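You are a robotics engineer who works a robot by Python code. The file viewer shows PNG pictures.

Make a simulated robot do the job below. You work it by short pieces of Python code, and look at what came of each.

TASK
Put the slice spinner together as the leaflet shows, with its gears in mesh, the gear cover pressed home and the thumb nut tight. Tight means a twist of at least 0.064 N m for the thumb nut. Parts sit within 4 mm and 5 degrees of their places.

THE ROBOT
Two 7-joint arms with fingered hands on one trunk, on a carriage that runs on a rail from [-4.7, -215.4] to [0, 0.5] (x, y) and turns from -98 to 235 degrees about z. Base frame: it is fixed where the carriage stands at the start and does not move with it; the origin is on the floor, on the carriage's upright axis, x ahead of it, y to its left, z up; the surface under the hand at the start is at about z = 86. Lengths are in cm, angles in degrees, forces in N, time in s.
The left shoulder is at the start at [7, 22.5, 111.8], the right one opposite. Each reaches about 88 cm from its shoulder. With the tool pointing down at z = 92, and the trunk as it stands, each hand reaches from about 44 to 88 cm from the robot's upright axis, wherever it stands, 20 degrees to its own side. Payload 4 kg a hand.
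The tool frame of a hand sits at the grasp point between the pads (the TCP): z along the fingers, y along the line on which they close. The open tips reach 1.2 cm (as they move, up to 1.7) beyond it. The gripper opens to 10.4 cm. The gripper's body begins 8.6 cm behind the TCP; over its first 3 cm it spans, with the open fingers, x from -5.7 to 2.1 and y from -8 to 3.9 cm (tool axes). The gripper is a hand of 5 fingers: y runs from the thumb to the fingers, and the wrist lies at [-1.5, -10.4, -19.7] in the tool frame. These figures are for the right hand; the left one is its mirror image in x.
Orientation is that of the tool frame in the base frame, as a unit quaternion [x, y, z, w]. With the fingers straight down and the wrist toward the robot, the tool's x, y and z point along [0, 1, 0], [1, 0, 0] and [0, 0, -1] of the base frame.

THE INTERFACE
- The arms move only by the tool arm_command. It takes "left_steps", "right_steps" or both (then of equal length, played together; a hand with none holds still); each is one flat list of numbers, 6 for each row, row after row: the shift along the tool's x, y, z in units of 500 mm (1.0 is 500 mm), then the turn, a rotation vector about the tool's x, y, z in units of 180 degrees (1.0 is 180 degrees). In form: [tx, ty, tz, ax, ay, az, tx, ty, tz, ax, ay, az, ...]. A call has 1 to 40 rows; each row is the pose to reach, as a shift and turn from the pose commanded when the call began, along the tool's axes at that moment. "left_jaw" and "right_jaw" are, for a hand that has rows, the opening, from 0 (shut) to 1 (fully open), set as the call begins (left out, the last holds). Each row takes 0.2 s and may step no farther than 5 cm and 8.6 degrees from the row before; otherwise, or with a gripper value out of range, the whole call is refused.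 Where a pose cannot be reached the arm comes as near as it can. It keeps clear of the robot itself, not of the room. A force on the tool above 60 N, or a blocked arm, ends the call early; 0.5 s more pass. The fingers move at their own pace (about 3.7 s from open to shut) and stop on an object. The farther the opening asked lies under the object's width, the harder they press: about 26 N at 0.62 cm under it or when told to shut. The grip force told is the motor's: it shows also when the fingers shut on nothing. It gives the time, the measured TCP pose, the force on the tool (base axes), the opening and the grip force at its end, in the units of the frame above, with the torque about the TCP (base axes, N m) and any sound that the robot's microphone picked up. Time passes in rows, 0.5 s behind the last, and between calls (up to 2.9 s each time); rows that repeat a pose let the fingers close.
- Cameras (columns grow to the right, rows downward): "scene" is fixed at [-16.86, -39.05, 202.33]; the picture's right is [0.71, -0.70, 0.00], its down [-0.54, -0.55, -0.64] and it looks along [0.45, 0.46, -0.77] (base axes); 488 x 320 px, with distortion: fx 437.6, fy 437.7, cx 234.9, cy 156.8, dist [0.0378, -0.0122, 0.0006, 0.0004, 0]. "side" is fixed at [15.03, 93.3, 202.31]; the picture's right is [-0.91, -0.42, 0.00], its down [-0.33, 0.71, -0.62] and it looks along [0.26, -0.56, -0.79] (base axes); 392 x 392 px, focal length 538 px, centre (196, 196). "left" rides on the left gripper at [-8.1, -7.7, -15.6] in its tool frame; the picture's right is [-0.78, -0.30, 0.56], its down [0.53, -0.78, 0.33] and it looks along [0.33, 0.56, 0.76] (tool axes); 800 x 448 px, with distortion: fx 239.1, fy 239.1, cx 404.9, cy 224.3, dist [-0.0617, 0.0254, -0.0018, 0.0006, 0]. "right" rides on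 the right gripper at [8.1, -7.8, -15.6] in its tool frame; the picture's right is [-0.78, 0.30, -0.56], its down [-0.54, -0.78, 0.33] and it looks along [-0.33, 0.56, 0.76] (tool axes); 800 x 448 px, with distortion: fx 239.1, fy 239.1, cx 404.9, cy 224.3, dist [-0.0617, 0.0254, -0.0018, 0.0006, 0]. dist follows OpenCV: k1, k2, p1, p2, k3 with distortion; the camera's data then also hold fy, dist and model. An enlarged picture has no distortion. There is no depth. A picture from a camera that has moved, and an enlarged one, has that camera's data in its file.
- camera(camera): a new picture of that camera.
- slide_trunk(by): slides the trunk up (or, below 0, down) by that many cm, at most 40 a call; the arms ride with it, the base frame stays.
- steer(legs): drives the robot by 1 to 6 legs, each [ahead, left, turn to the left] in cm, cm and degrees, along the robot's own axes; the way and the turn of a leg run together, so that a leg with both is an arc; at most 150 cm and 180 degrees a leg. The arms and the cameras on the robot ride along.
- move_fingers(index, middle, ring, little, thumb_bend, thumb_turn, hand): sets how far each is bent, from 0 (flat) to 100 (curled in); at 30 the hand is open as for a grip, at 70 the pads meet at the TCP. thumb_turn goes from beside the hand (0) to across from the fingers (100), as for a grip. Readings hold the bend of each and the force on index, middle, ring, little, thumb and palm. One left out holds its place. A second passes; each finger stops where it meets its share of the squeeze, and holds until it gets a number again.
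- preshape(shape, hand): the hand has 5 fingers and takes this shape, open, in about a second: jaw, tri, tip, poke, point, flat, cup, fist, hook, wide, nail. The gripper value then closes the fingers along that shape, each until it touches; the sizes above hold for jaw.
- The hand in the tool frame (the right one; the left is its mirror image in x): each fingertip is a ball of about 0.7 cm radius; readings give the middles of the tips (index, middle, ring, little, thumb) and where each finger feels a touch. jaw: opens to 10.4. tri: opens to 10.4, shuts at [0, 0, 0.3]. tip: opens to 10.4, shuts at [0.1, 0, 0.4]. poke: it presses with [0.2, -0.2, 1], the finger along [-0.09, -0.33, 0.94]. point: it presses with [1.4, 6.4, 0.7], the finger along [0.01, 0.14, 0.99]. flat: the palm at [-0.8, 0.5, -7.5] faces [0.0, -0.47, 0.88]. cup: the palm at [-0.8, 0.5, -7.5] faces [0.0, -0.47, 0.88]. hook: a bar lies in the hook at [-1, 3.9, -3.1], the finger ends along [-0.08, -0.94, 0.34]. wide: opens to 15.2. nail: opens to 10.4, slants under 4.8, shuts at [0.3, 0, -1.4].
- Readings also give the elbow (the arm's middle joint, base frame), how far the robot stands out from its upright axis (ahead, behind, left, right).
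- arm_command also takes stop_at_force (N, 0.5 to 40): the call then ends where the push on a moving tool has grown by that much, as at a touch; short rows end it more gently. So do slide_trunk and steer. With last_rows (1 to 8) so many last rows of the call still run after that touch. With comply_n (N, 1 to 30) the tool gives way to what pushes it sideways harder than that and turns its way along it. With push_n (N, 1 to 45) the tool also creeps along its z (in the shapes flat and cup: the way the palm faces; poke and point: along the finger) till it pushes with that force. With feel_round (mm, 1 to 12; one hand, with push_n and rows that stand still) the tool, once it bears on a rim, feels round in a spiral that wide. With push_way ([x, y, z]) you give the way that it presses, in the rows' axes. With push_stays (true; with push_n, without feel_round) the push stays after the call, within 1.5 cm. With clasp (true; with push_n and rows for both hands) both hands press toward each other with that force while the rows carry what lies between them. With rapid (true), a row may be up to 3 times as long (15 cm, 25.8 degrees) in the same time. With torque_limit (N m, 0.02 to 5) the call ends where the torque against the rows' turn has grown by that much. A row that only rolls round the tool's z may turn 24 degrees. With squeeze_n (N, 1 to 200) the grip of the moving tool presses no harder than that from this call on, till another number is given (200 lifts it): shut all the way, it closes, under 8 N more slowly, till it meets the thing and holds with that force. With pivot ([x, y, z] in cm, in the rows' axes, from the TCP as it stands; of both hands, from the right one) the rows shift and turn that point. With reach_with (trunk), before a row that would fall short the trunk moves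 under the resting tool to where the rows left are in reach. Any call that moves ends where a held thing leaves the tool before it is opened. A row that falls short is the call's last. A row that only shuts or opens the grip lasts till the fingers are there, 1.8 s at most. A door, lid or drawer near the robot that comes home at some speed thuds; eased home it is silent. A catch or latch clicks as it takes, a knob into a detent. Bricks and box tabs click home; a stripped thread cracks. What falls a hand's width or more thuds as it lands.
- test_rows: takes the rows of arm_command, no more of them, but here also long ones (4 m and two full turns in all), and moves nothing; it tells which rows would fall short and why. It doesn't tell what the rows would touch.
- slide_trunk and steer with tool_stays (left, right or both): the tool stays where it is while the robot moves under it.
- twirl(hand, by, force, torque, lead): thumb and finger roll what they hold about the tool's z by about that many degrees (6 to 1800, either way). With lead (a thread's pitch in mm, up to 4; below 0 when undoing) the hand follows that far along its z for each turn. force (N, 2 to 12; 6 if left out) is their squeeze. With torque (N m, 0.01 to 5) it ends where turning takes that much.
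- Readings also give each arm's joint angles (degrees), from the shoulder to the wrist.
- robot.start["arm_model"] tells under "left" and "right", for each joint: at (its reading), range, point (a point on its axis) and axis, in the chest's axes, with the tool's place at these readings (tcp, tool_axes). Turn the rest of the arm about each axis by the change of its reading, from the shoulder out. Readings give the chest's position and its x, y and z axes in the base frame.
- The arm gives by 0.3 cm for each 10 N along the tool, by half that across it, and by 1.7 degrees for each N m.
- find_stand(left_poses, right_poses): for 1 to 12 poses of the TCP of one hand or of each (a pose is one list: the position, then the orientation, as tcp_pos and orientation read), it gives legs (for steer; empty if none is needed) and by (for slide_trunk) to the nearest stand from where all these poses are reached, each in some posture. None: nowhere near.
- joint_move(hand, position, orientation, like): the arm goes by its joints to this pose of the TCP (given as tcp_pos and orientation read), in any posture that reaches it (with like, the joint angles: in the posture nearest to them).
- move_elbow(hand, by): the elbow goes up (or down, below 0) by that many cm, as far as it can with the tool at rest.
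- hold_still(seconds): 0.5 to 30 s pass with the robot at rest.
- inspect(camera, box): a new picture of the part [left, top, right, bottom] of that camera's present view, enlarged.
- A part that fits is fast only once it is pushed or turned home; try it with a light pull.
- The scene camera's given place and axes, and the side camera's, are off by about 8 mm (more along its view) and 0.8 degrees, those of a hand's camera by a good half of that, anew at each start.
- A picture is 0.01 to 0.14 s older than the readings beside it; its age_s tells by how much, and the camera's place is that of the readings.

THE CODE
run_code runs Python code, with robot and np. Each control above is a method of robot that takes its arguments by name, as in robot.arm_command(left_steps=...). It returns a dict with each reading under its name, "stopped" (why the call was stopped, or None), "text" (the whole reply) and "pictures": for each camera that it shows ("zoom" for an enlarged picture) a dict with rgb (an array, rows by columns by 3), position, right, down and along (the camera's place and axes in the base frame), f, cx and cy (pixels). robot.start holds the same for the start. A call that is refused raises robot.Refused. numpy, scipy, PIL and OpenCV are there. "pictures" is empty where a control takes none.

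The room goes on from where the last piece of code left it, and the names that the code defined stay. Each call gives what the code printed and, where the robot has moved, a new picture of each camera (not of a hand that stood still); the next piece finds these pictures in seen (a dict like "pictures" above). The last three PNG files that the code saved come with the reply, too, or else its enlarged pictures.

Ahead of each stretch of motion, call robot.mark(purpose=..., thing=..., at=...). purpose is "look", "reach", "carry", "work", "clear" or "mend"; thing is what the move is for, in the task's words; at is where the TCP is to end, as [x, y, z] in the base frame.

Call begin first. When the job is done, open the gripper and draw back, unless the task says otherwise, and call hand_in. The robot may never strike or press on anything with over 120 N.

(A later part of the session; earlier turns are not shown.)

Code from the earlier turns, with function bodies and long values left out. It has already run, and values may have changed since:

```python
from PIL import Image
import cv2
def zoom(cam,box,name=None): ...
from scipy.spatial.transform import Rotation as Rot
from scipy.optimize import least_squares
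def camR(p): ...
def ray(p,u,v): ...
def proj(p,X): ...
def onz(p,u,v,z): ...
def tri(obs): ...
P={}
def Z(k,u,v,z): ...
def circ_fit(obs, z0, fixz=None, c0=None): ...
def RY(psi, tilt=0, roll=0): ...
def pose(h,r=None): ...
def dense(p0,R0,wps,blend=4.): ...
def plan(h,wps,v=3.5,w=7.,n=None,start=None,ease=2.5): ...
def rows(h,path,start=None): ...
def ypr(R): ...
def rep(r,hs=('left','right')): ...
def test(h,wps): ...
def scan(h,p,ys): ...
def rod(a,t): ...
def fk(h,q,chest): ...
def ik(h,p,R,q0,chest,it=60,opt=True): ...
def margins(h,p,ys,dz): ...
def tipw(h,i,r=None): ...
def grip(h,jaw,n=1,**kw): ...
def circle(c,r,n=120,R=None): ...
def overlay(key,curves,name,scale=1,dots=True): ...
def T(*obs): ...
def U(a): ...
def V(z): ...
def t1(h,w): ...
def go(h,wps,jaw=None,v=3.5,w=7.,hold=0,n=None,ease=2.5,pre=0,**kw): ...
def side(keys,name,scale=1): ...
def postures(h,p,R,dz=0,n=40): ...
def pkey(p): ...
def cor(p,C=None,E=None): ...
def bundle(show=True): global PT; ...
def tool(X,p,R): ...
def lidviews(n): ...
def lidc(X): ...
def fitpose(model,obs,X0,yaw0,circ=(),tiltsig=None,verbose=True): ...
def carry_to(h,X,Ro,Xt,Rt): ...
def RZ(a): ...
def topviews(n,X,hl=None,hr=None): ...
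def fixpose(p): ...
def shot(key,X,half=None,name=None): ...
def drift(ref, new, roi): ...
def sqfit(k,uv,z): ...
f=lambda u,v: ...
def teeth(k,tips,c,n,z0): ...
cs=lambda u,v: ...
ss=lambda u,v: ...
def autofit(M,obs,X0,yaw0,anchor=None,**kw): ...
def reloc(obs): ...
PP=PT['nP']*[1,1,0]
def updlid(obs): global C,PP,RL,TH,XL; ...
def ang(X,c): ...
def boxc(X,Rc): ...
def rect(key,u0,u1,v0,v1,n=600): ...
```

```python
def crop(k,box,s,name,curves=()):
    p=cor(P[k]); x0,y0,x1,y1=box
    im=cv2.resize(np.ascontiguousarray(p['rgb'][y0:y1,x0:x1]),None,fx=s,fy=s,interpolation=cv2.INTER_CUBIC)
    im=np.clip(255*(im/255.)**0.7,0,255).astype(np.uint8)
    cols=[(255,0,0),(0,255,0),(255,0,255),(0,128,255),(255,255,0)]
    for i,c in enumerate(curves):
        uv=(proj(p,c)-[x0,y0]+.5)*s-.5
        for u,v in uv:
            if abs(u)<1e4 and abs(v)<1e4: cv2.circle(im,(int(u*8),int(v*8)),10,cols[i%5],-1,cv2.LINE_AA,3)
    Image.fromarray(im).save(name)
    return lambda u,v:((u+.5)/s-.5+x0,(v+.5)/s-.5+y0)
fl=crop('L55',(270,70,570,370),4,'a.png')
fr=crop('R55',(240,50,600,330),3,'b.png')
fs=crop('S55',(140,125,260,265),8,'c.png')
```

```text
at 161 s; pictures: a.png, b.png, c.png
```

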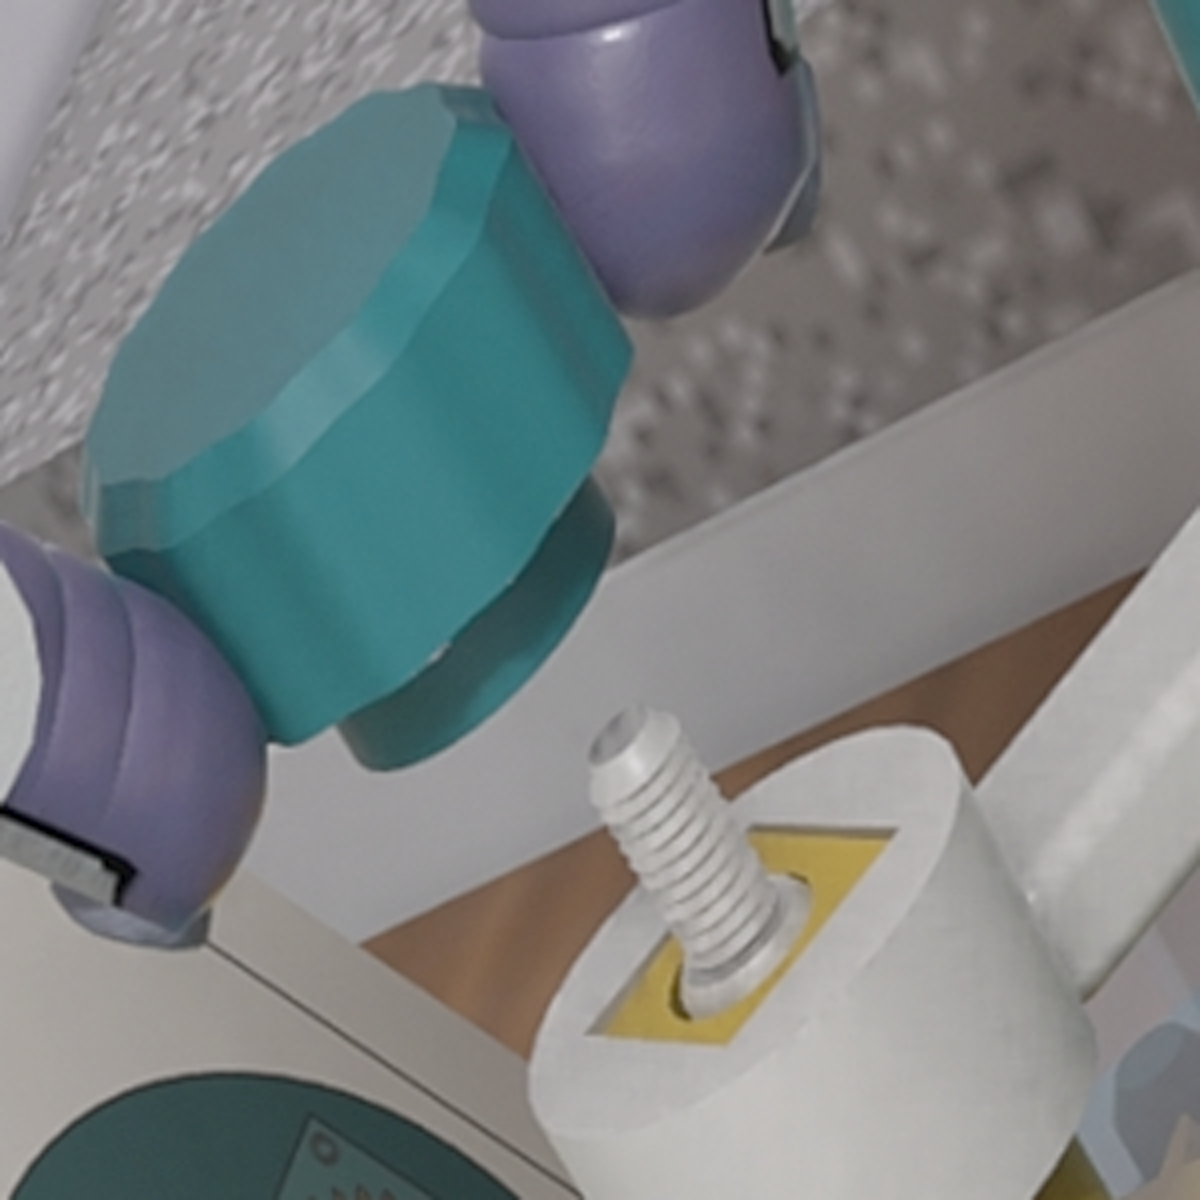

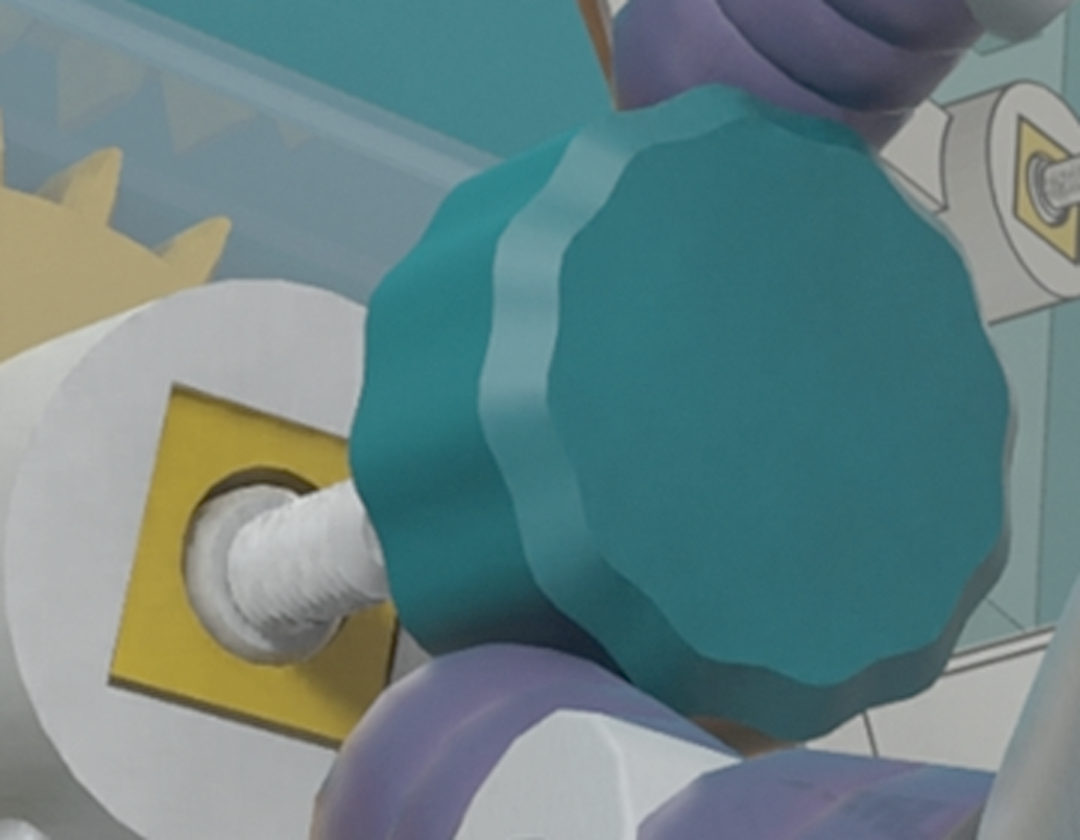

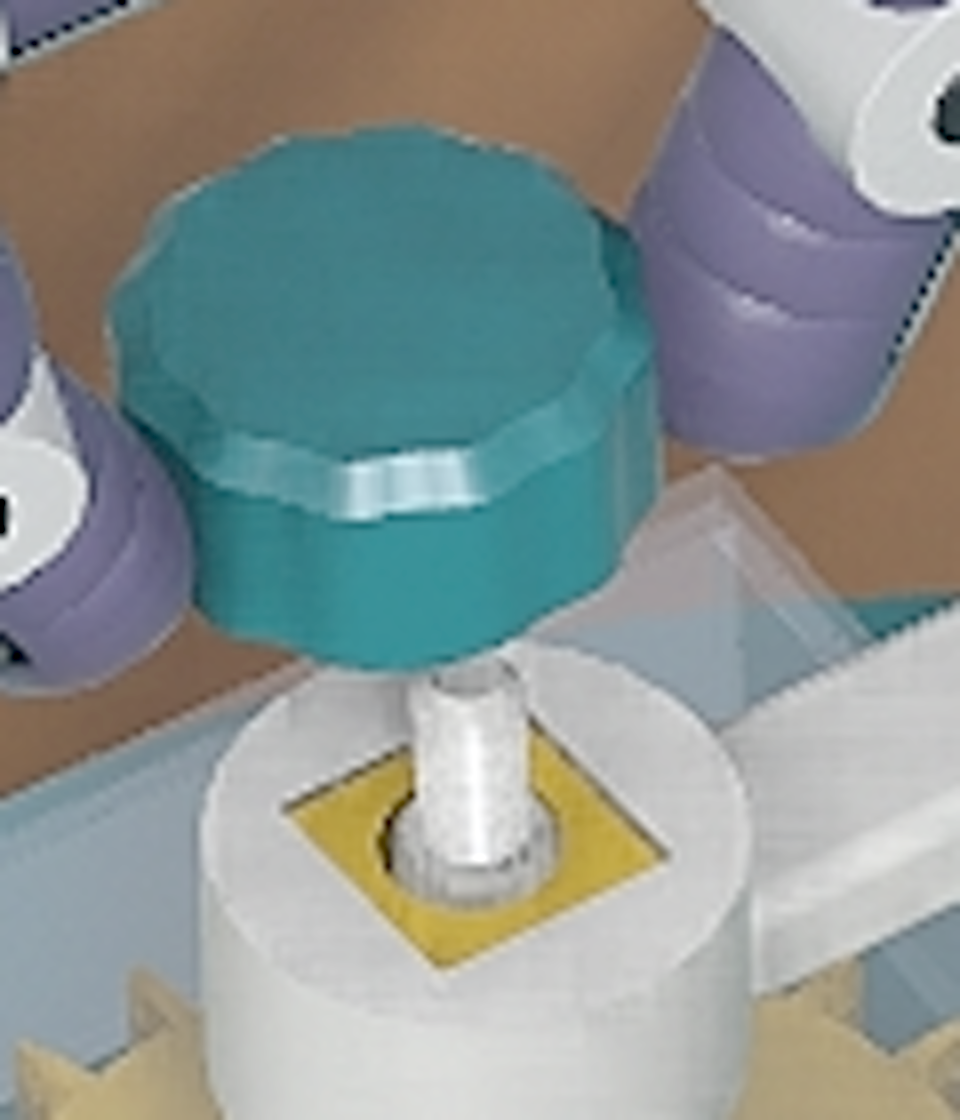

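```python
sL=[fl(586,1034),fl(729,1046),fl(900,827)]; sR=[fr(174,382),fr(108,683)]; sS=[fs(280,808),fs(443,970),fs(672,856)]
for k,s in (('L55',sL),('R55',sR),('S55',sS)):
    print(k,[Z(k,u,v,102.35).round(2).tolist() for u,v in s])
print('post',T(('L55',*fl(617,736)),('S55',*fs(470,677))))
print(T(('L55',*sL[1]),('R55',*sR[0]),('S55',*sS[1])),T(('L55',*sL[2]),('R55',*sR[1]),('S55',*sS[2])))
circ=[]
for u,v in [(548,388),(565,255),(638,152),(752,115),(870,160),(965,258),(1012,410),(1003,540),(938,645),(822,686),(700,657),(596,548)]: circ.append(((0,0,1.97),1.27,'R55',*fr(u,v)))
for u,v in [(479,402),(498,250),(585,125),(535,578),(800,741),(935,688)]: circ.append(((0,0,1.78),1.45,'R55',*fr(u,v)))
for u,v in [(351,455),(370,305),(455,187),(410,625)]: circ.append(((0,0,.55),1.45,'R55',*fr(u,v)))
for u,v in [(453,120),(432,165),(358,265),(262,410),(165,478),(100,478),(88,440),(120,345),(200,235),(290,150),(375,93),(435,86)]: circ.append(((0,0,1.97),1.26,'L55',*fl(u,v)))
for u,v in [(372,770),(420,762),(480,722),(540,662),(590,592),(614,530)]: circ.append(((0,0,0),.92,'L55',*fl(u,v)))
for u,v in [(275,744),(632,352),(600,450),(390,690)]: circ.append(((0,0,.55),1.44,'L55',*fl(u,v)))
for u,v in [(150,335),(215,425),(345,460),(470,447),(575,385),(617,310),(590,205),(400,125),(280,140),(165,230)]: circ.append(((0,0,1.97),1.26,'S55',*fs(u,v)))
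Xn,Rn=fitpose(None,[],np.array([59.4,12.05,104.3]),0,circ)
p,R=pose('right'); print(tool(Xn,p,R))
for k,f,uv in (('L55',fl,(617,736)),('S55',fs,(470,677))): print(k,proj(cor(P[k]),PT['nP'])[0]-f(*uv))
```

```text
L55 [[60.05, 12.56, 102.35], [58.77, 13.23, 102.35], [57.98, 12.03, 102.35]]
R55 [[58.91, 13.14, 102.35], [58.15, 11.82, 102.35]]
S55 [[60.16, 12.32, 102.35], [58.85, 12.99, 102.35], [58.12, 11.75, 102.35]]
post (array([ 59.225,  11.953, 103.406]), array([0.049, 0.049]))
(array([ 58.858,  13.098, 102.354]), array([0.073, 0.057, 0.082])) (array([ 58.147,  11.786, 102.282]), array([0.061, 0.05 , 0.071]))
pos [ 59.59  12.14 104.23] tilt about x,y [1.51 1.86] yaw 9.03 res [-0.7 -0.3 -0.5 -0.7 -1.8  0.1 -0.5  0.1 -1.1 -4.6 -2.4 -1.1  2.1  1.9  1.3  0.8 -2.7  0.  -6.2 -5.1 -2.8 -7.7  3.3  1.6 -1.6  4.6  3.4 -2.6 -5.3 -2.9 -2.6
 -3.3 -3.3 -0.7 -3.3 -1.4 -0.7 -0.5 -0.2  0.3 -5.6 -0.  -0.8 -2.5 -4.  -2.4 -1.7 -0.4  0.9  2.1  2.8  1.5  0.9 -1.8  0.1]
[-0.09 -0.03  1.57]
L55 [-0.553 -5.876]
S55 [-0.663  0.059]
at 161 s; pictures: none, as the robot has not moved
```

```python
Q=[Z('S55',u,v,102.35) for u,v in sS]; PTtop=Z('S55',*fs(470,677),103.53)
reloc([(Q[i],'L55',*sL[i]) for i in range(3)]+[(PTtop,'L55',*fl(617,736))])
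reloc([(Q[1],'R55',*sR[0]),(Q[2],'R55',*sR[1])])
Xn,Rn=fitpose(None,[],np.array([59.4,12.05,104.3]),0,circ)
print(PTtop,(Q[0]+Q[2])/2, tool(Xn,p,R))
cv=[circle(Xn+Rn.apply([0,0,1.97]),1.26,48,Rn),circle(Xn,.92,48,Rn),circle(Xn+Rn.apply([0,0,.55]),1.45,48,Rn),np.array([PTtop+V(z) for z in np.arange(-1.2,3,.2)]),np.array(Q)]
crop('L55',(270,70,570,370),3,'a.png',cv);crop('R55',(240,50,600,330),2,'b.png',cv);crop('S55',(140,125,260,265),6,'c.png',cv)
```

```text
reloc [-0.01 -0.05  0.05 -0.1  -0.03 -0.05] before [-1. -6. -0. -7. -2. -7.  1. -7.] after [-0.1  0.1  0.3 -0.3 -1.3 -0.4  1.   0.2]
reloc [-0.02 -0.09 -0.04 -0.03  0.01 -0.01] before [-1. 10. -1.  5.] after [ 0.   3.2 -0.1 -1.9]
pos [ 59.47  12.04 104.31] tilt about x,y [1.08 2.52] yaw 5.75 res [ 0.3 -0.4 -1.7 -2.5 -3.3 -1.  -1.5 -0.8 -1.7 -4.  -0.9  0.5  2.9  1.7  0.   2.1 -2.4 -0.6 -6.7 -6.  -3.9 -8.   1.3  0.2 -2.7  3.5  2.6 -1.8 -2.2 -0.6 -1.
 -2.6 -3.8 -3.8 -0.6 -1.5 -1.6 -1.8 -2.1 -2.8 -5.3 -3.1 -2.4 -3.3 -0.7  0.6  0.3  0.6  0.4 -0.2 -0.9 -0.8 -0.1 -0.7  0.1]
[ 59.138  12.015 103.53 ] [ 59.137  12.035 102.35 ] [-0.06 -0.18  1.49]
at 161 s; pictures: a.png, b.png, c.png
```

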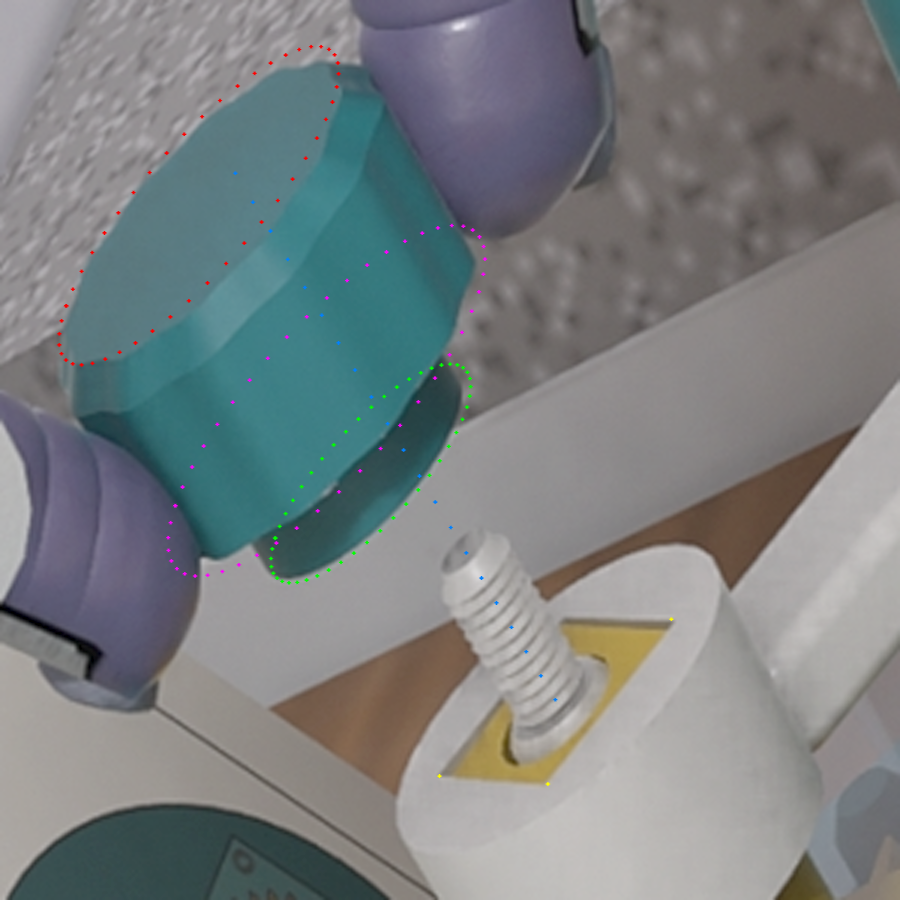

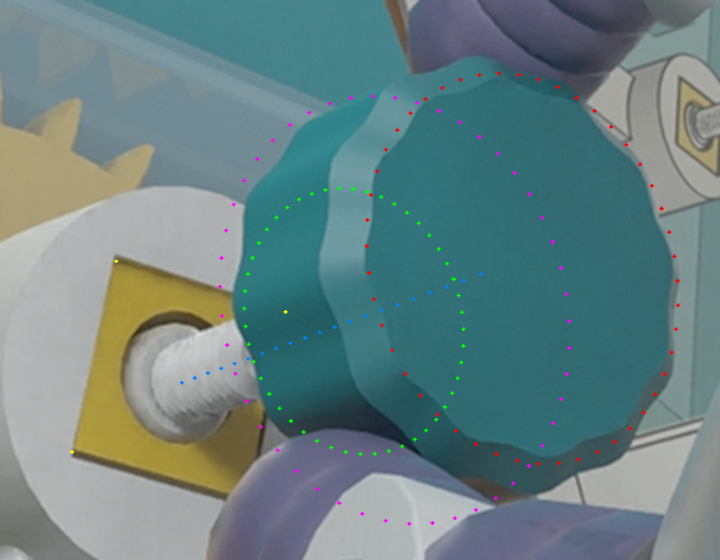

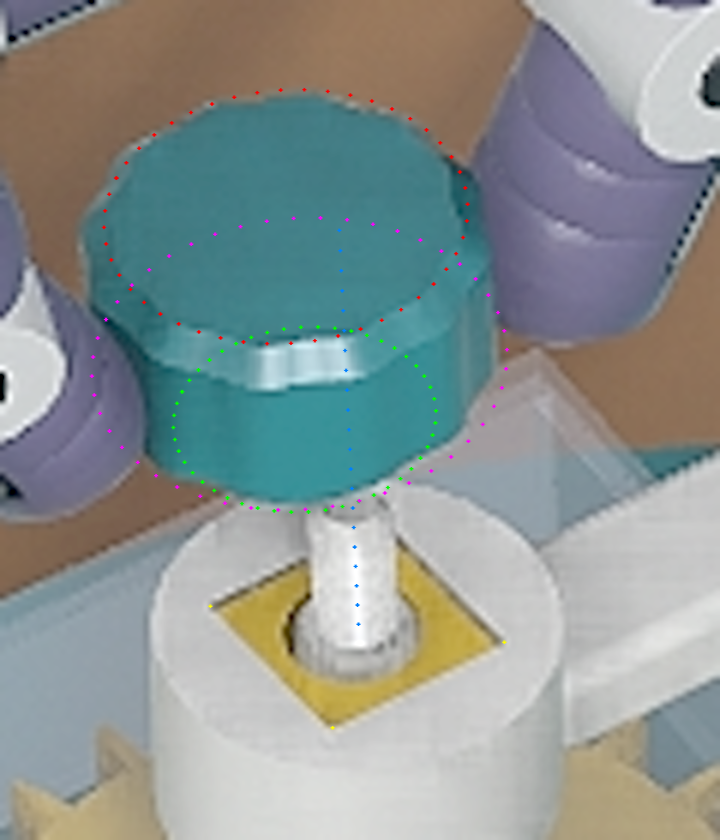

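```python
cp={k:cor(P[k]) for k in('L55','R55','S55')}
def dcirc(k,C3,u,v):
    uv=proj(cp[k],C3); a,b=uv[:-1],uv[1:]; d=b-a; t=np.clip(((np.array([u,v])-a)*d).sum(1)/(d*d).sum(1),0,1)
    e=a+d*t[:,None]-[u,v]; i=np.argmin((e*e).sum(1)); return (e[i,0]*d[i,1]-e[i,1]*d[i,0])/np.linalg.norm(d[i])
def resn(x):
    Rr=Rot.from_rotvec(np.radians([x[3],x[4],0])); r=[]
    D={1.97:(x[5],x[9]),1.78:(x[6],x[10]),.55:(x[6],x[11]),0:(x[8],0)}
    for c,rad,k,u,v in circ:
        rr,zz=D[c[2]]; r.append(dcirc(k,x[:3]+Rr.apply(circle((0,0,zz),rr,180)),u,v))
    return np.array(r+[x[7]])
s=least_squares(resn,np.r_[Xn,0,0,1.22,1.4,0,.9,1.97,1.78,.55],loss='soft_l1',f_scale=1.5); print(s.x.round(2),s.fun.round(1))
```

```text
[ 59.55  12.02 104.33   0.6    0.73   1.23   1.43   0.     0.9    1.9    1.69   0.61] [-0.1  0.1  0.5  0.7 -0.8  0.6 -0.1  1.2  1.4 -0.9  0.6  0.5  0.4  0.2  0.6 -0.1 -1.1  1.  -0.1 -0.1 -0.2 -1.3 -0.1 -2.7 -6.4  0.3  0.5 -1.9 -1.5 -0.2 -0.3
 -0.9 -0.6 -0.9 -0.2  0.3  0.  -0.2 -0.1  0.2 -1.   0.6  1.   0.7 -0.5  0.4 -0.3 -0.1  0.1  0.4  0.5 -0.   0.3 -0.4  0. ]
at 161 s; pictures: none, as the robot has not moved
```

```python
robot.mark(purpose='carry',thing='thumb nut',at=[59.14,12.19,104.8])
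p,R=pose('right'); nutT=tool(np.array([59.53,12.02,104.33]),p,R); print(nutT)
r=go('right',[(np.array([59.14,12.19,105.2]),R)],v=.3,stop_at_force=2.5)
topviews(57,np.array([59.2,12.05,104.3]))
p,R=pose('right'); Xn=p+R.apply(nutT); print(Xn)
cv=[circle(Xn+V(1.9),1.23,48),circle(Xn,.9,48),circle(Xn+V(.61),1.43,48),np.array([PTtop+V(z) for z in np.arange(-1.2,3,.2)]),np.array(Q)]
fl=crop('L57',(270,70,570,370),4,'a.png',cv);fr=crop('R57',(220,50,600,330),3,'b.png',cv);fs=crop('S57',(140,125,260,265),8,'c.png',cv)
```

```text
[-0.12 -0.16  1.47]
t 162.1 stopped: None chest [-0.06, -0.01, 111.75]
   right_touch [[-0.1, 1.23, 0.37], None, None, None, [-0.15, -1.4, 0.26]]
   right joints allow a turn about the tool's z of [90.0, 0.0]
  right [59.02, 12.24, 105.31] [49.5  -0.72  0.02] F [-0.2, 1.2, 0.4] M [-0.01, -0.01, -0.01] gap 2.2 grip 3.9 tip
    ff [3.5, 0.1, 0.1, 0.0, 3.5, 0.1] tips [[-0.08, 1.72, 0.39], [-0.79, -0.36, -5.44], [-2.53, -0.58, -6.21], [-3.66, -0.58, -6.79], [0.01, -2.14, 0.25]] q [106.7, 8.7, -91.4, 76.2, -87.0, 59.4, -158.7] elbow [39.53, -25.49, 121.6]
[ 59.019  12.055 103.838]
at 162 s; pictures: scene, right, side, a.png, b.png, c.png
```

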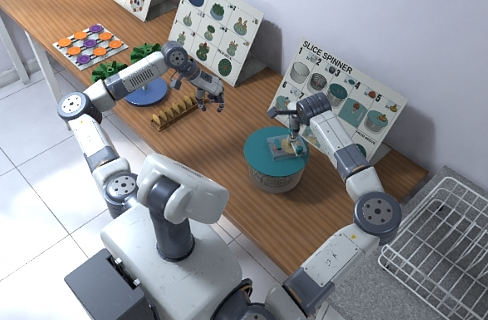

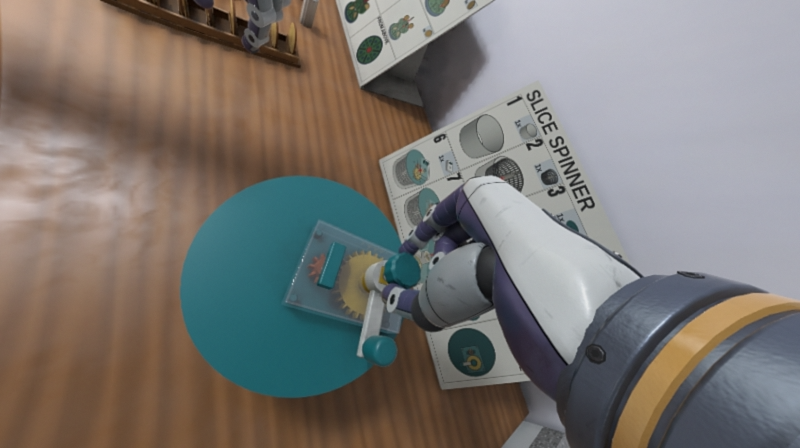

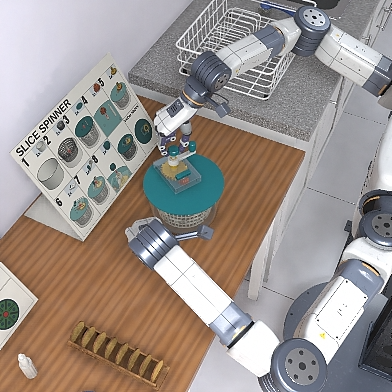

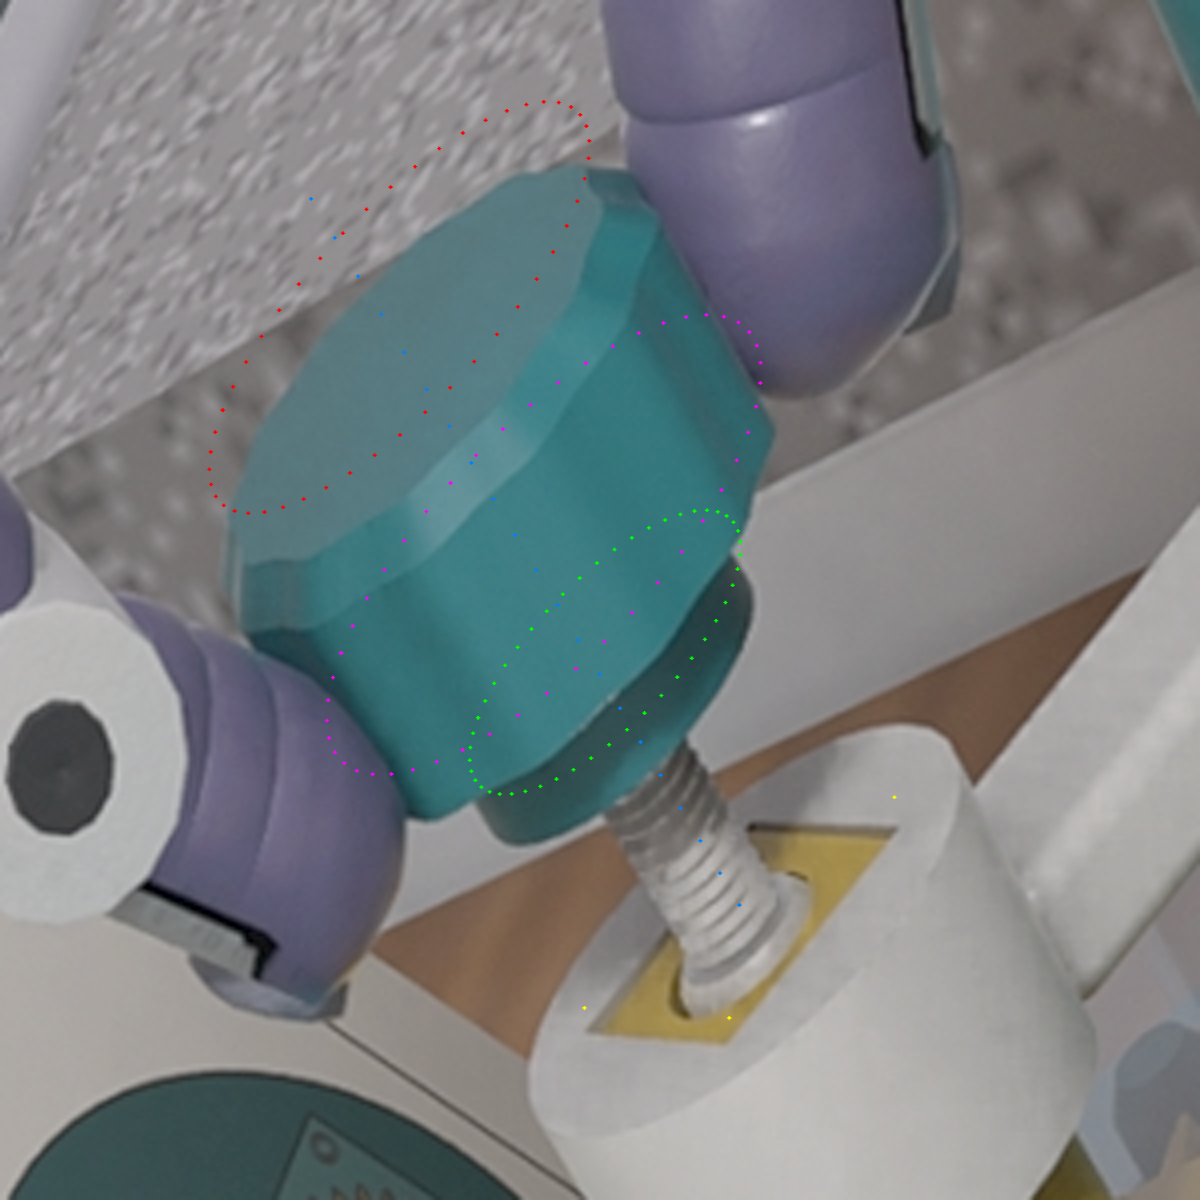

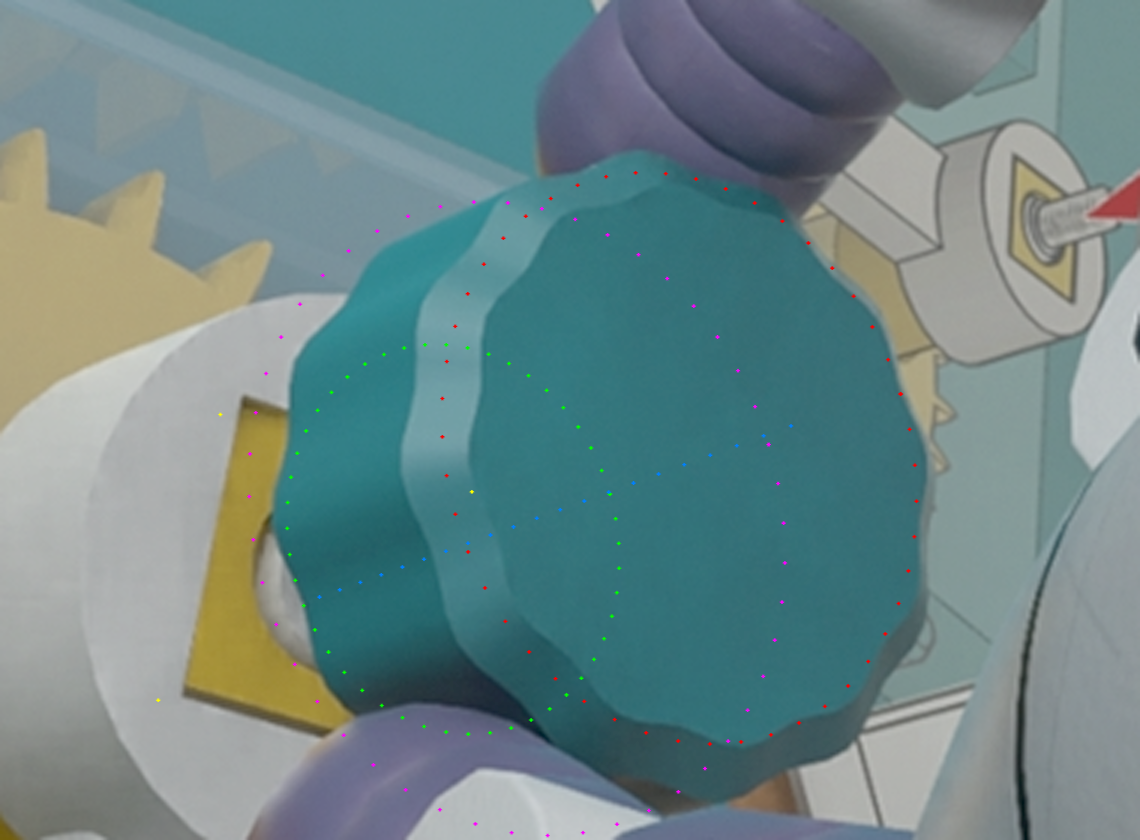

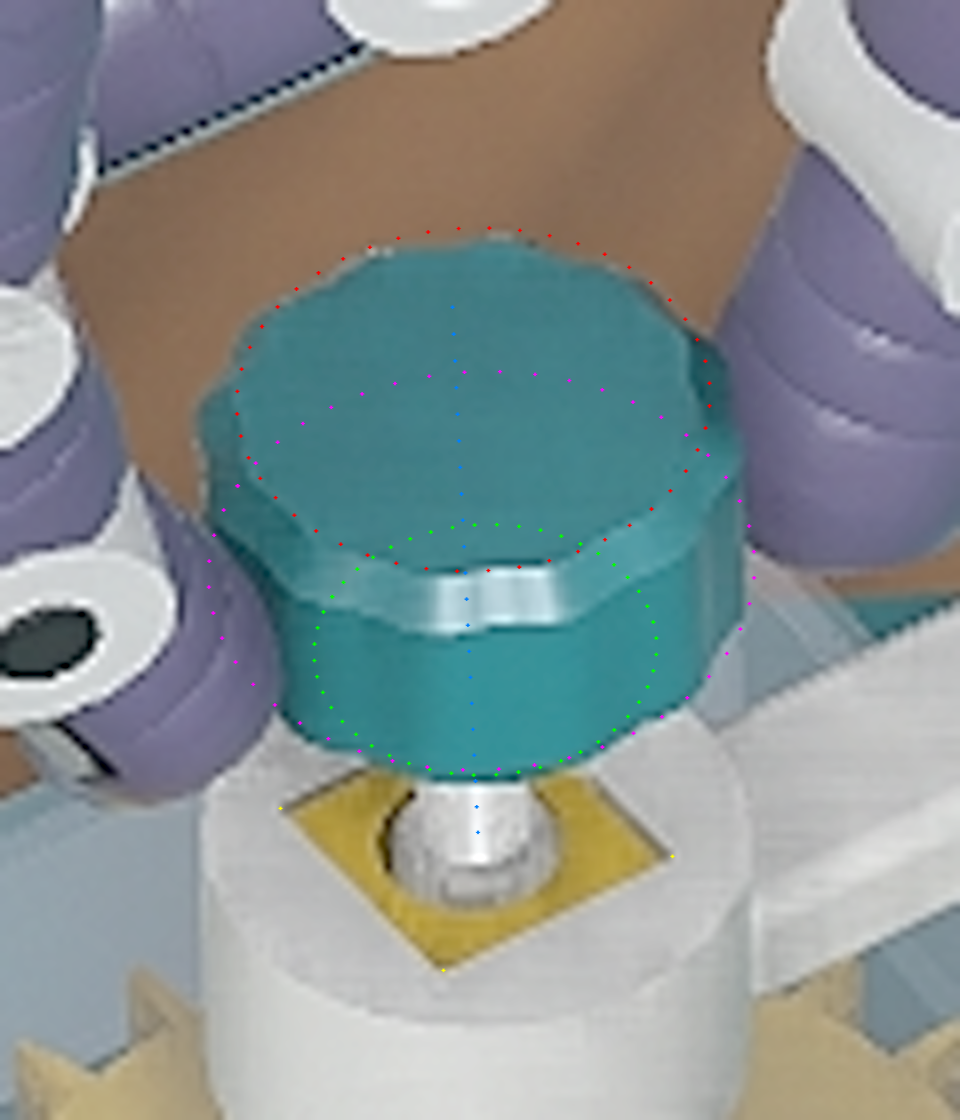

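```python
reloc([(Q[i],'L57',*sL[i]) for i in range(3)]+[(PTtop,'L57',*fl(617,736))])
reloc([(Q[1],'R57',*fr(243,395)),(Q[2],'R57',*fr(182,693))])
circ=[]
for u,v in [(469,455),(486,318),(556,218),(668,183),(785,222),(885,330),(927,475),(922,600),(858,703),(742,746),(622,719),(517,610)]: circ.append(((0,0,1.97),1.27,'R57',*fr(u,v)))
for u,v in [(402,465),(421,312),(507,190),(457,640),(722,801),(857,746)]: circ.append(((0,0,1.78),1.45,'R57',*fr(u,v)))
for u,v in [(273,515),(293,365),(378,250),(332,686)]: circ.append(((0,0,.55),1.45,'R57',*fr(u,v)))
for u,v in [(601,205),(580,250),(503,348),(405,492),(305,558),(243,560),(230,520),(263,425),(343,317),(433,232),(520,175),(580,168)]: circ.append(((0,0,1.97),1.26,'L57',*fl(u,v)))
for u,v in [(512,845),(560,836),(620,798),(680,738),(730,670),(753,608)]: circ.append(((0,0,0),.92,'L57',*fl(u,v)))
for u,v in [(415,820),(775,430),(742,528),(530,765)]: circ.append(((0,0,.55),1.44,'L57',*fl(u,v)))
for u,v in [(150,335),(215,425),(345,460),(470,447),(575,385),(617,310),(590,205),(400,125),(280,140),(165,230)]: circ.append(((0,0,1.97),1.26,'S57',*fs(u+90,v+112)))
cp={k:cor(P[k]) for k in('L57','R57','S57')}
s=least_squares(resn,np.r_[Xn,0,0,1.22,1.4,0,.9,1.97,1.78,.55],loss='soft_l1',f_scale=1.5); print(s.x.round(2),s.fun.round(1))
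```

```text
reloc [-0.02 -0.05  0.05 -0.1  -0.03 -0.06] before [-0. -7. -0. -7. -1. -8.  1. -7.] after [-0.1  0.1  0.3 -0.3 -1.3 -0.4  1.1  0.2]
reloc [-0.09 -0.02 -0.09 -0.01  0.02 -0.01] before [-8.  6. -8.  2.] after [-0.2  2.4 -0.2 -1.8]
[ 59.05  12.01 103.67   0.75   0.91   1.23   1.43   0.     0.9    1.9    1.7    0.62] [ 0.2  0.4  0.7 -0.3 -0.7 -0.1 -0.9  1.5  1.1 -1.2  0.6  0.6  0.3  0.2  0.4  0.1 -1.2  1.1 -0.1  0.  -0.3 -1.4 -0.2 -2.7 -7.2 -0.3  0.1 -0.2 -0.4  0.1 -0.3
 -0.7 -0.4 -0.8  0.1  0.3  0.2 -0.3 -0.1 -0.2 -0.3  0.6  0.7  0.3 -0.3  0.4 -0.4 -0.2  0.   0.5  0.8  0.4  0.7  0.   0. ]
at 162 s; pictures: none, as the robot has not moved
```

```python
p,R=pose('right')
r=go('right',[(p+[.07,0,-.1],R),(p+[.07,0,-.7],R)],v=.12,stop_at_force=2.)
topviews(58,np.array([59.2,12.05,104.3]))
fl=crop('L58',(270,70,570,370),4,'a.png');fr=crop('R58',(220,50,600,330),2,'b.png');fs=crop('S58',(140,125,260,265),8,'c.png')
```

```text
t 164.2 stopped: None chest [-0.06, 0.0, 111.75]
   right_touch [[-0.06, 1.29, 0.3], None, None, None, [-0.21, -1.52, 0.28]]
   right joints allow a turn about the tool's z of [90.0, 0.0]
  right [59.15, 12.18, 104.63] [49.5  -0.72  0.02] F [-0.4, -0.4, -1.1] M [-0.01, 0.05, -0.01] gap 2.17 grip 3.6 tip
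    ff [3.5, 0.0, 0.0, 0.1, 3.5, 0.0] tips [[-0.08, 1.72, 0.39], [-0.79, -0.36, -5.44], [-2.53, -0.58, -6.21], [-3.66, -0.58, -6.79], [-0.04, -2.09, 0.34]] q [106.2, 8.8, -91.7, 76.3, -87.4, 58.9, -158.8] elbow [39.66, -25.79, 121.02]
at 164 s; pictures: scene, right, side, a.png, b.png, c.png
```

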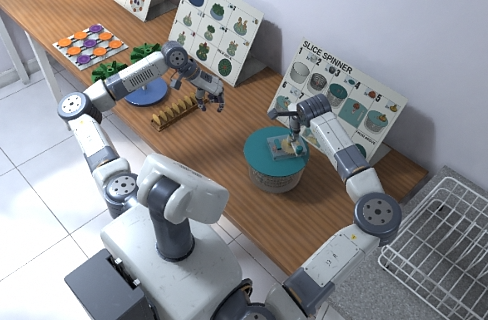

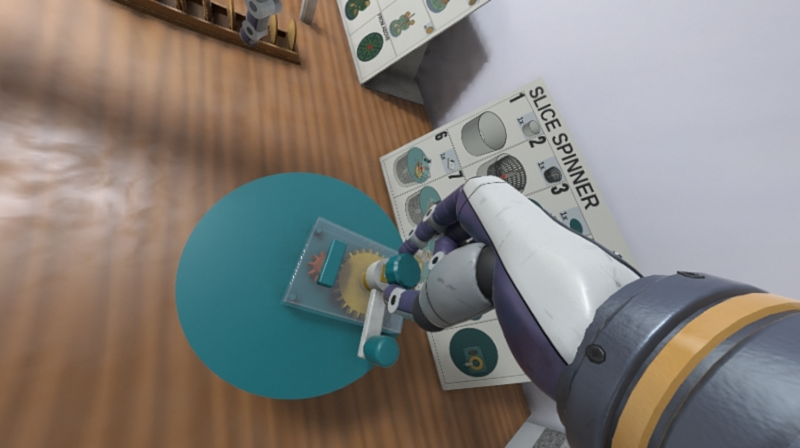

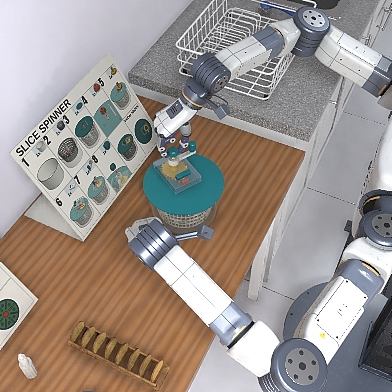

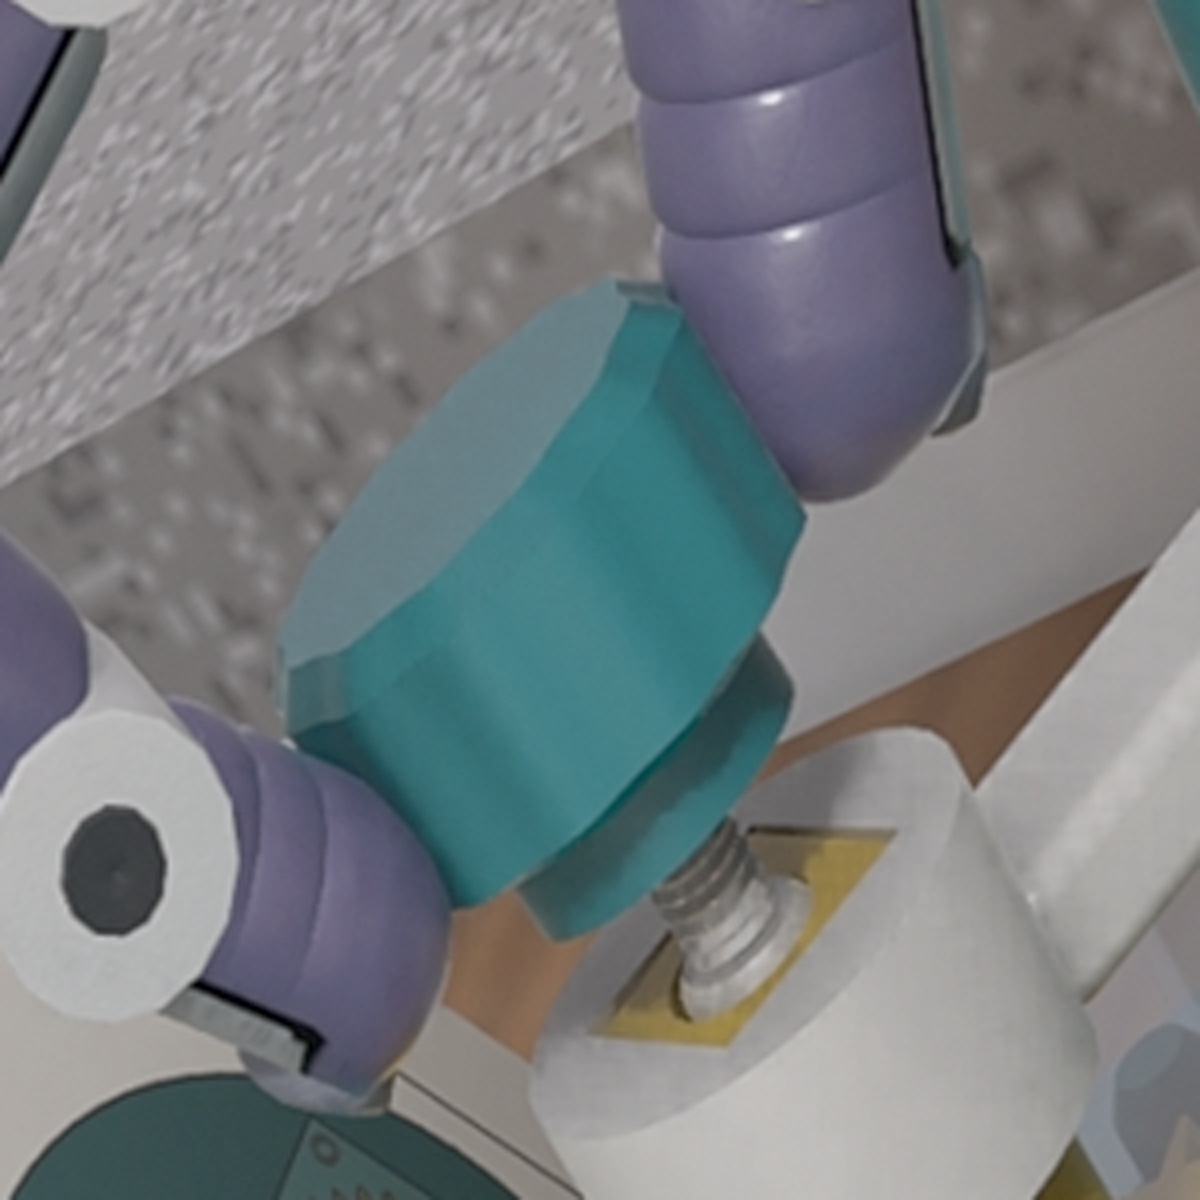

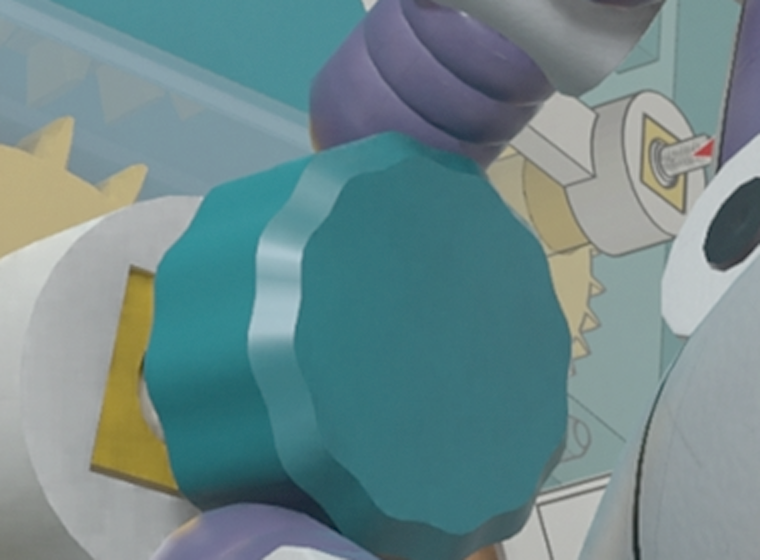

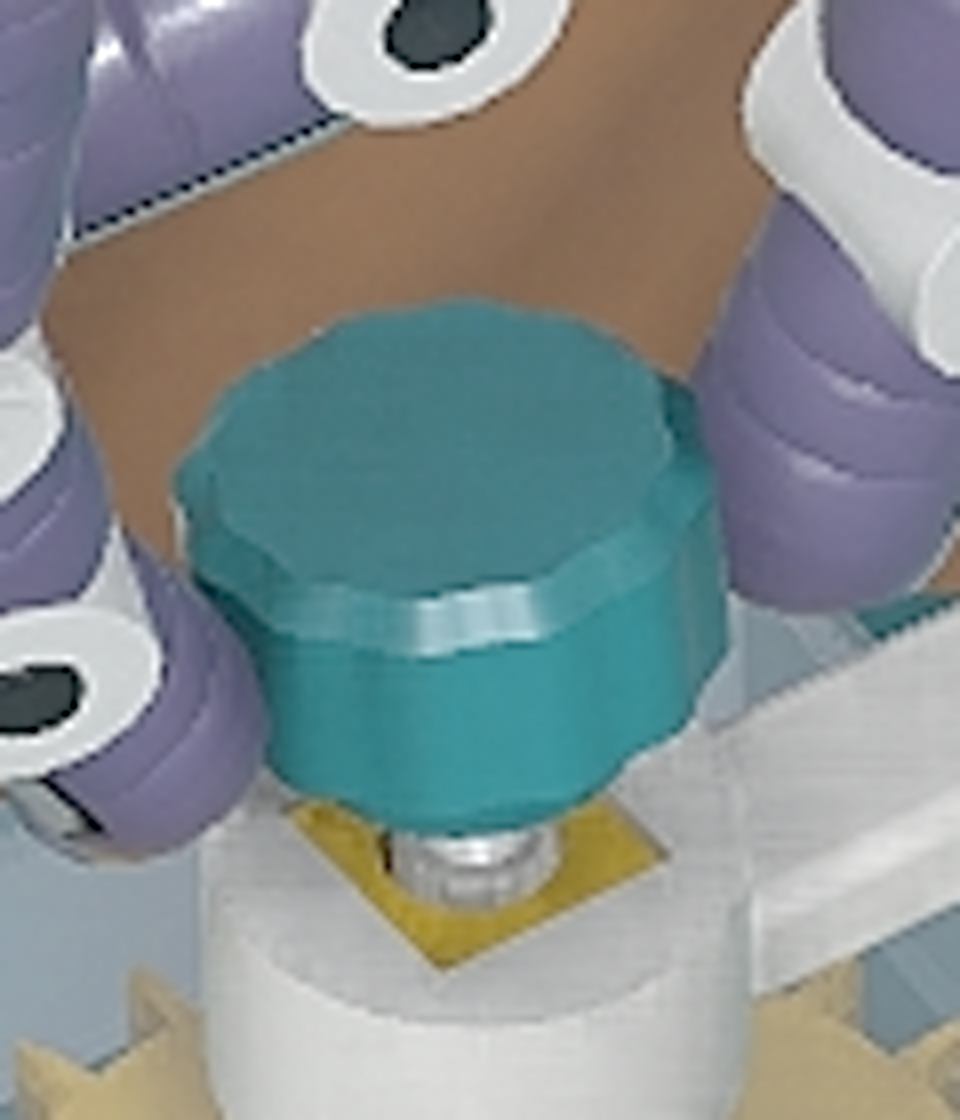

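```python
reloc([(Q[i],'L58',*sL[i]) for i in range(3)]+[(PTtop,'L58',*fl(617,736))])
reloc([(Q[1],'R58',*fr(130,264)),(Q[2],'R58',*fr(90,469))])
circ=[]
for u,v in [(294,330),(304,243),(348,180),(420,158),(548,262),(570,360),(566,440),(522,508),(462,533),(388,508),(325,437)]: circ.append(((0,0,1.97),1.27,'R58',*fr(u,v)))
for u,v in [(249,340),(259,238),(312,156),(282,458)]: circ.append(((0,0,1.78),1.45,'R58',*fr(u,v)))
for u,v in [(145,362),(157,262),(210,188),(182,480)]: circ.append(((0,0,.55),1.45,'R58',*fr(u,v)))
for u,v in [(616,285),(604,322),(530,420),(440,570),(345,648),(288,668),(280,645),(315,555),(395,465),(480,370),(565,298)]: circ.append(((0,0,1.97),1.26,'L58',*fl(u,v)))
for u,v in [(560,941),(600,928),(660,886),(730,815),(770,760),(795,695)]: circ.append(((0,0,0),.92,'L58',*fl(u,v)))
for u,v in [(458,907),(806,515),(778,595),(575,840)]: circ.append(((0,0,.55),1.44,'L58',*fl(u,v)))
for u,v in [(218,495),(290,570),(415,596),(535,580),(635,520),(673,450),(655,370),(460,298),(350,312),(240,395)]: circ.append(((0,0,1.97),1.26,'S58',*fs(u,v)))
cp={k:cor(P[k]) for k in('L58','R58','S58')}
dims=[1.23,1.43,0,.9,1.9,1.7,.62]
s=least_squares(lambda x:resn(np.r_[x,dims]),np.r_[59.1,12,103.1,0,0],loss='soft_l1',f_scale=1.5); print(s.x.round(2),s.fun.round(1))
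Rr=Rot.from_rotvec(np.radians([s.x[3],s.x[4],0])); print('axis',Rr.apply([0,0,1]),'pinch pt',s.x[:3]+Rr.apply([0,0,1.2]))
```

```text
reloc [-0.02 -0.05  0.05 -0.09 -0.03 -0.06] before [-0. -6.  0. -7. -1. -7.  1. -7.] after [-0.1  0.1  0.3 -0.3 -1.3 -0.4  1.1  0.2]
reloc [ 0.04 -0.08 -0.01 -0.02 -0.   -0.02] before [4. 9. 4. 3.] after [ 0.4  3.5 -0.2 -2.3]
[ 59.14  11.98 103.09   4.69   6.8 ] [-0.1  0.8 -0.5 -1.7  0.3 -0.   3.1  1.9  0.3 -2.2 -1.3  0.2  1.2  1.3 -0.1  0.1  1.4  0.5 -2.1 -1.1 -3.7 -7.3 -0.1 -0.7 -1.3 -0.6  1.  -1.8 -1.2 -0.6 -0.3
  0.2  0.9  1.3  1.3  0.3 -1.3  1.1  1.9  1.9 -1.3 -1.  -0.8 -0.   0.2  0.3  0.7  0.5  1.1 -0.6  0. ]
axis [ 0.118 -0.082  0.99 ] pinch pt [ 59.285  11.884 104.274]
at 164 s; pictures: none, as the robot has not moved
```

```python
p,R=pose('right')
r=go('right',[(p+[-.11,.11,-.03],R)],v=.12,stop_at_force=2.)
topviews(59,np.array([59.2,12.05,104.3]))
fl=crop('L59',(270,70,570,370),4,'a.png');fr=crop('R59',(220,50,600,330),2,'b.png');fs=crop('S59',(140,125,260,265),8,'c.png')
```

```text
t 165.2 stopped: None chest [-0.06, -0.01, 111.75]
   right_touch [[-0.09, 1.25, 0.45], None, None, None, [-0.13, -1.52, 0.3]]
   right joints allow a turn about the tool's z of [90.0, 0.0]
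  right [59.06, 12.3, 104.58] [49.5  -0.72  0.02] F [-0.4, -0.2, -0.7] M [0.01, -0.02, 0.0] gap 2.23 grip 3.4 tip
    ff [3.2, 0.0, 0.0, 0.2, 3.3, 0.0] tips [[-0.08, 1.72, 0.39], [-0.79, -0.36, -5.44], [-2.53, -0.58, -6.21], [-3.66, -0.58, -6.79], [0.02, -2.07, 0.3]] q [106.1, 8.7, -91.8, 76.4, -87.5, 58.8, -158.5] elbow [39.42, -25.81, 120.78]
at 165 s; pictures: scene, side, a.png, b.png, c.png
```

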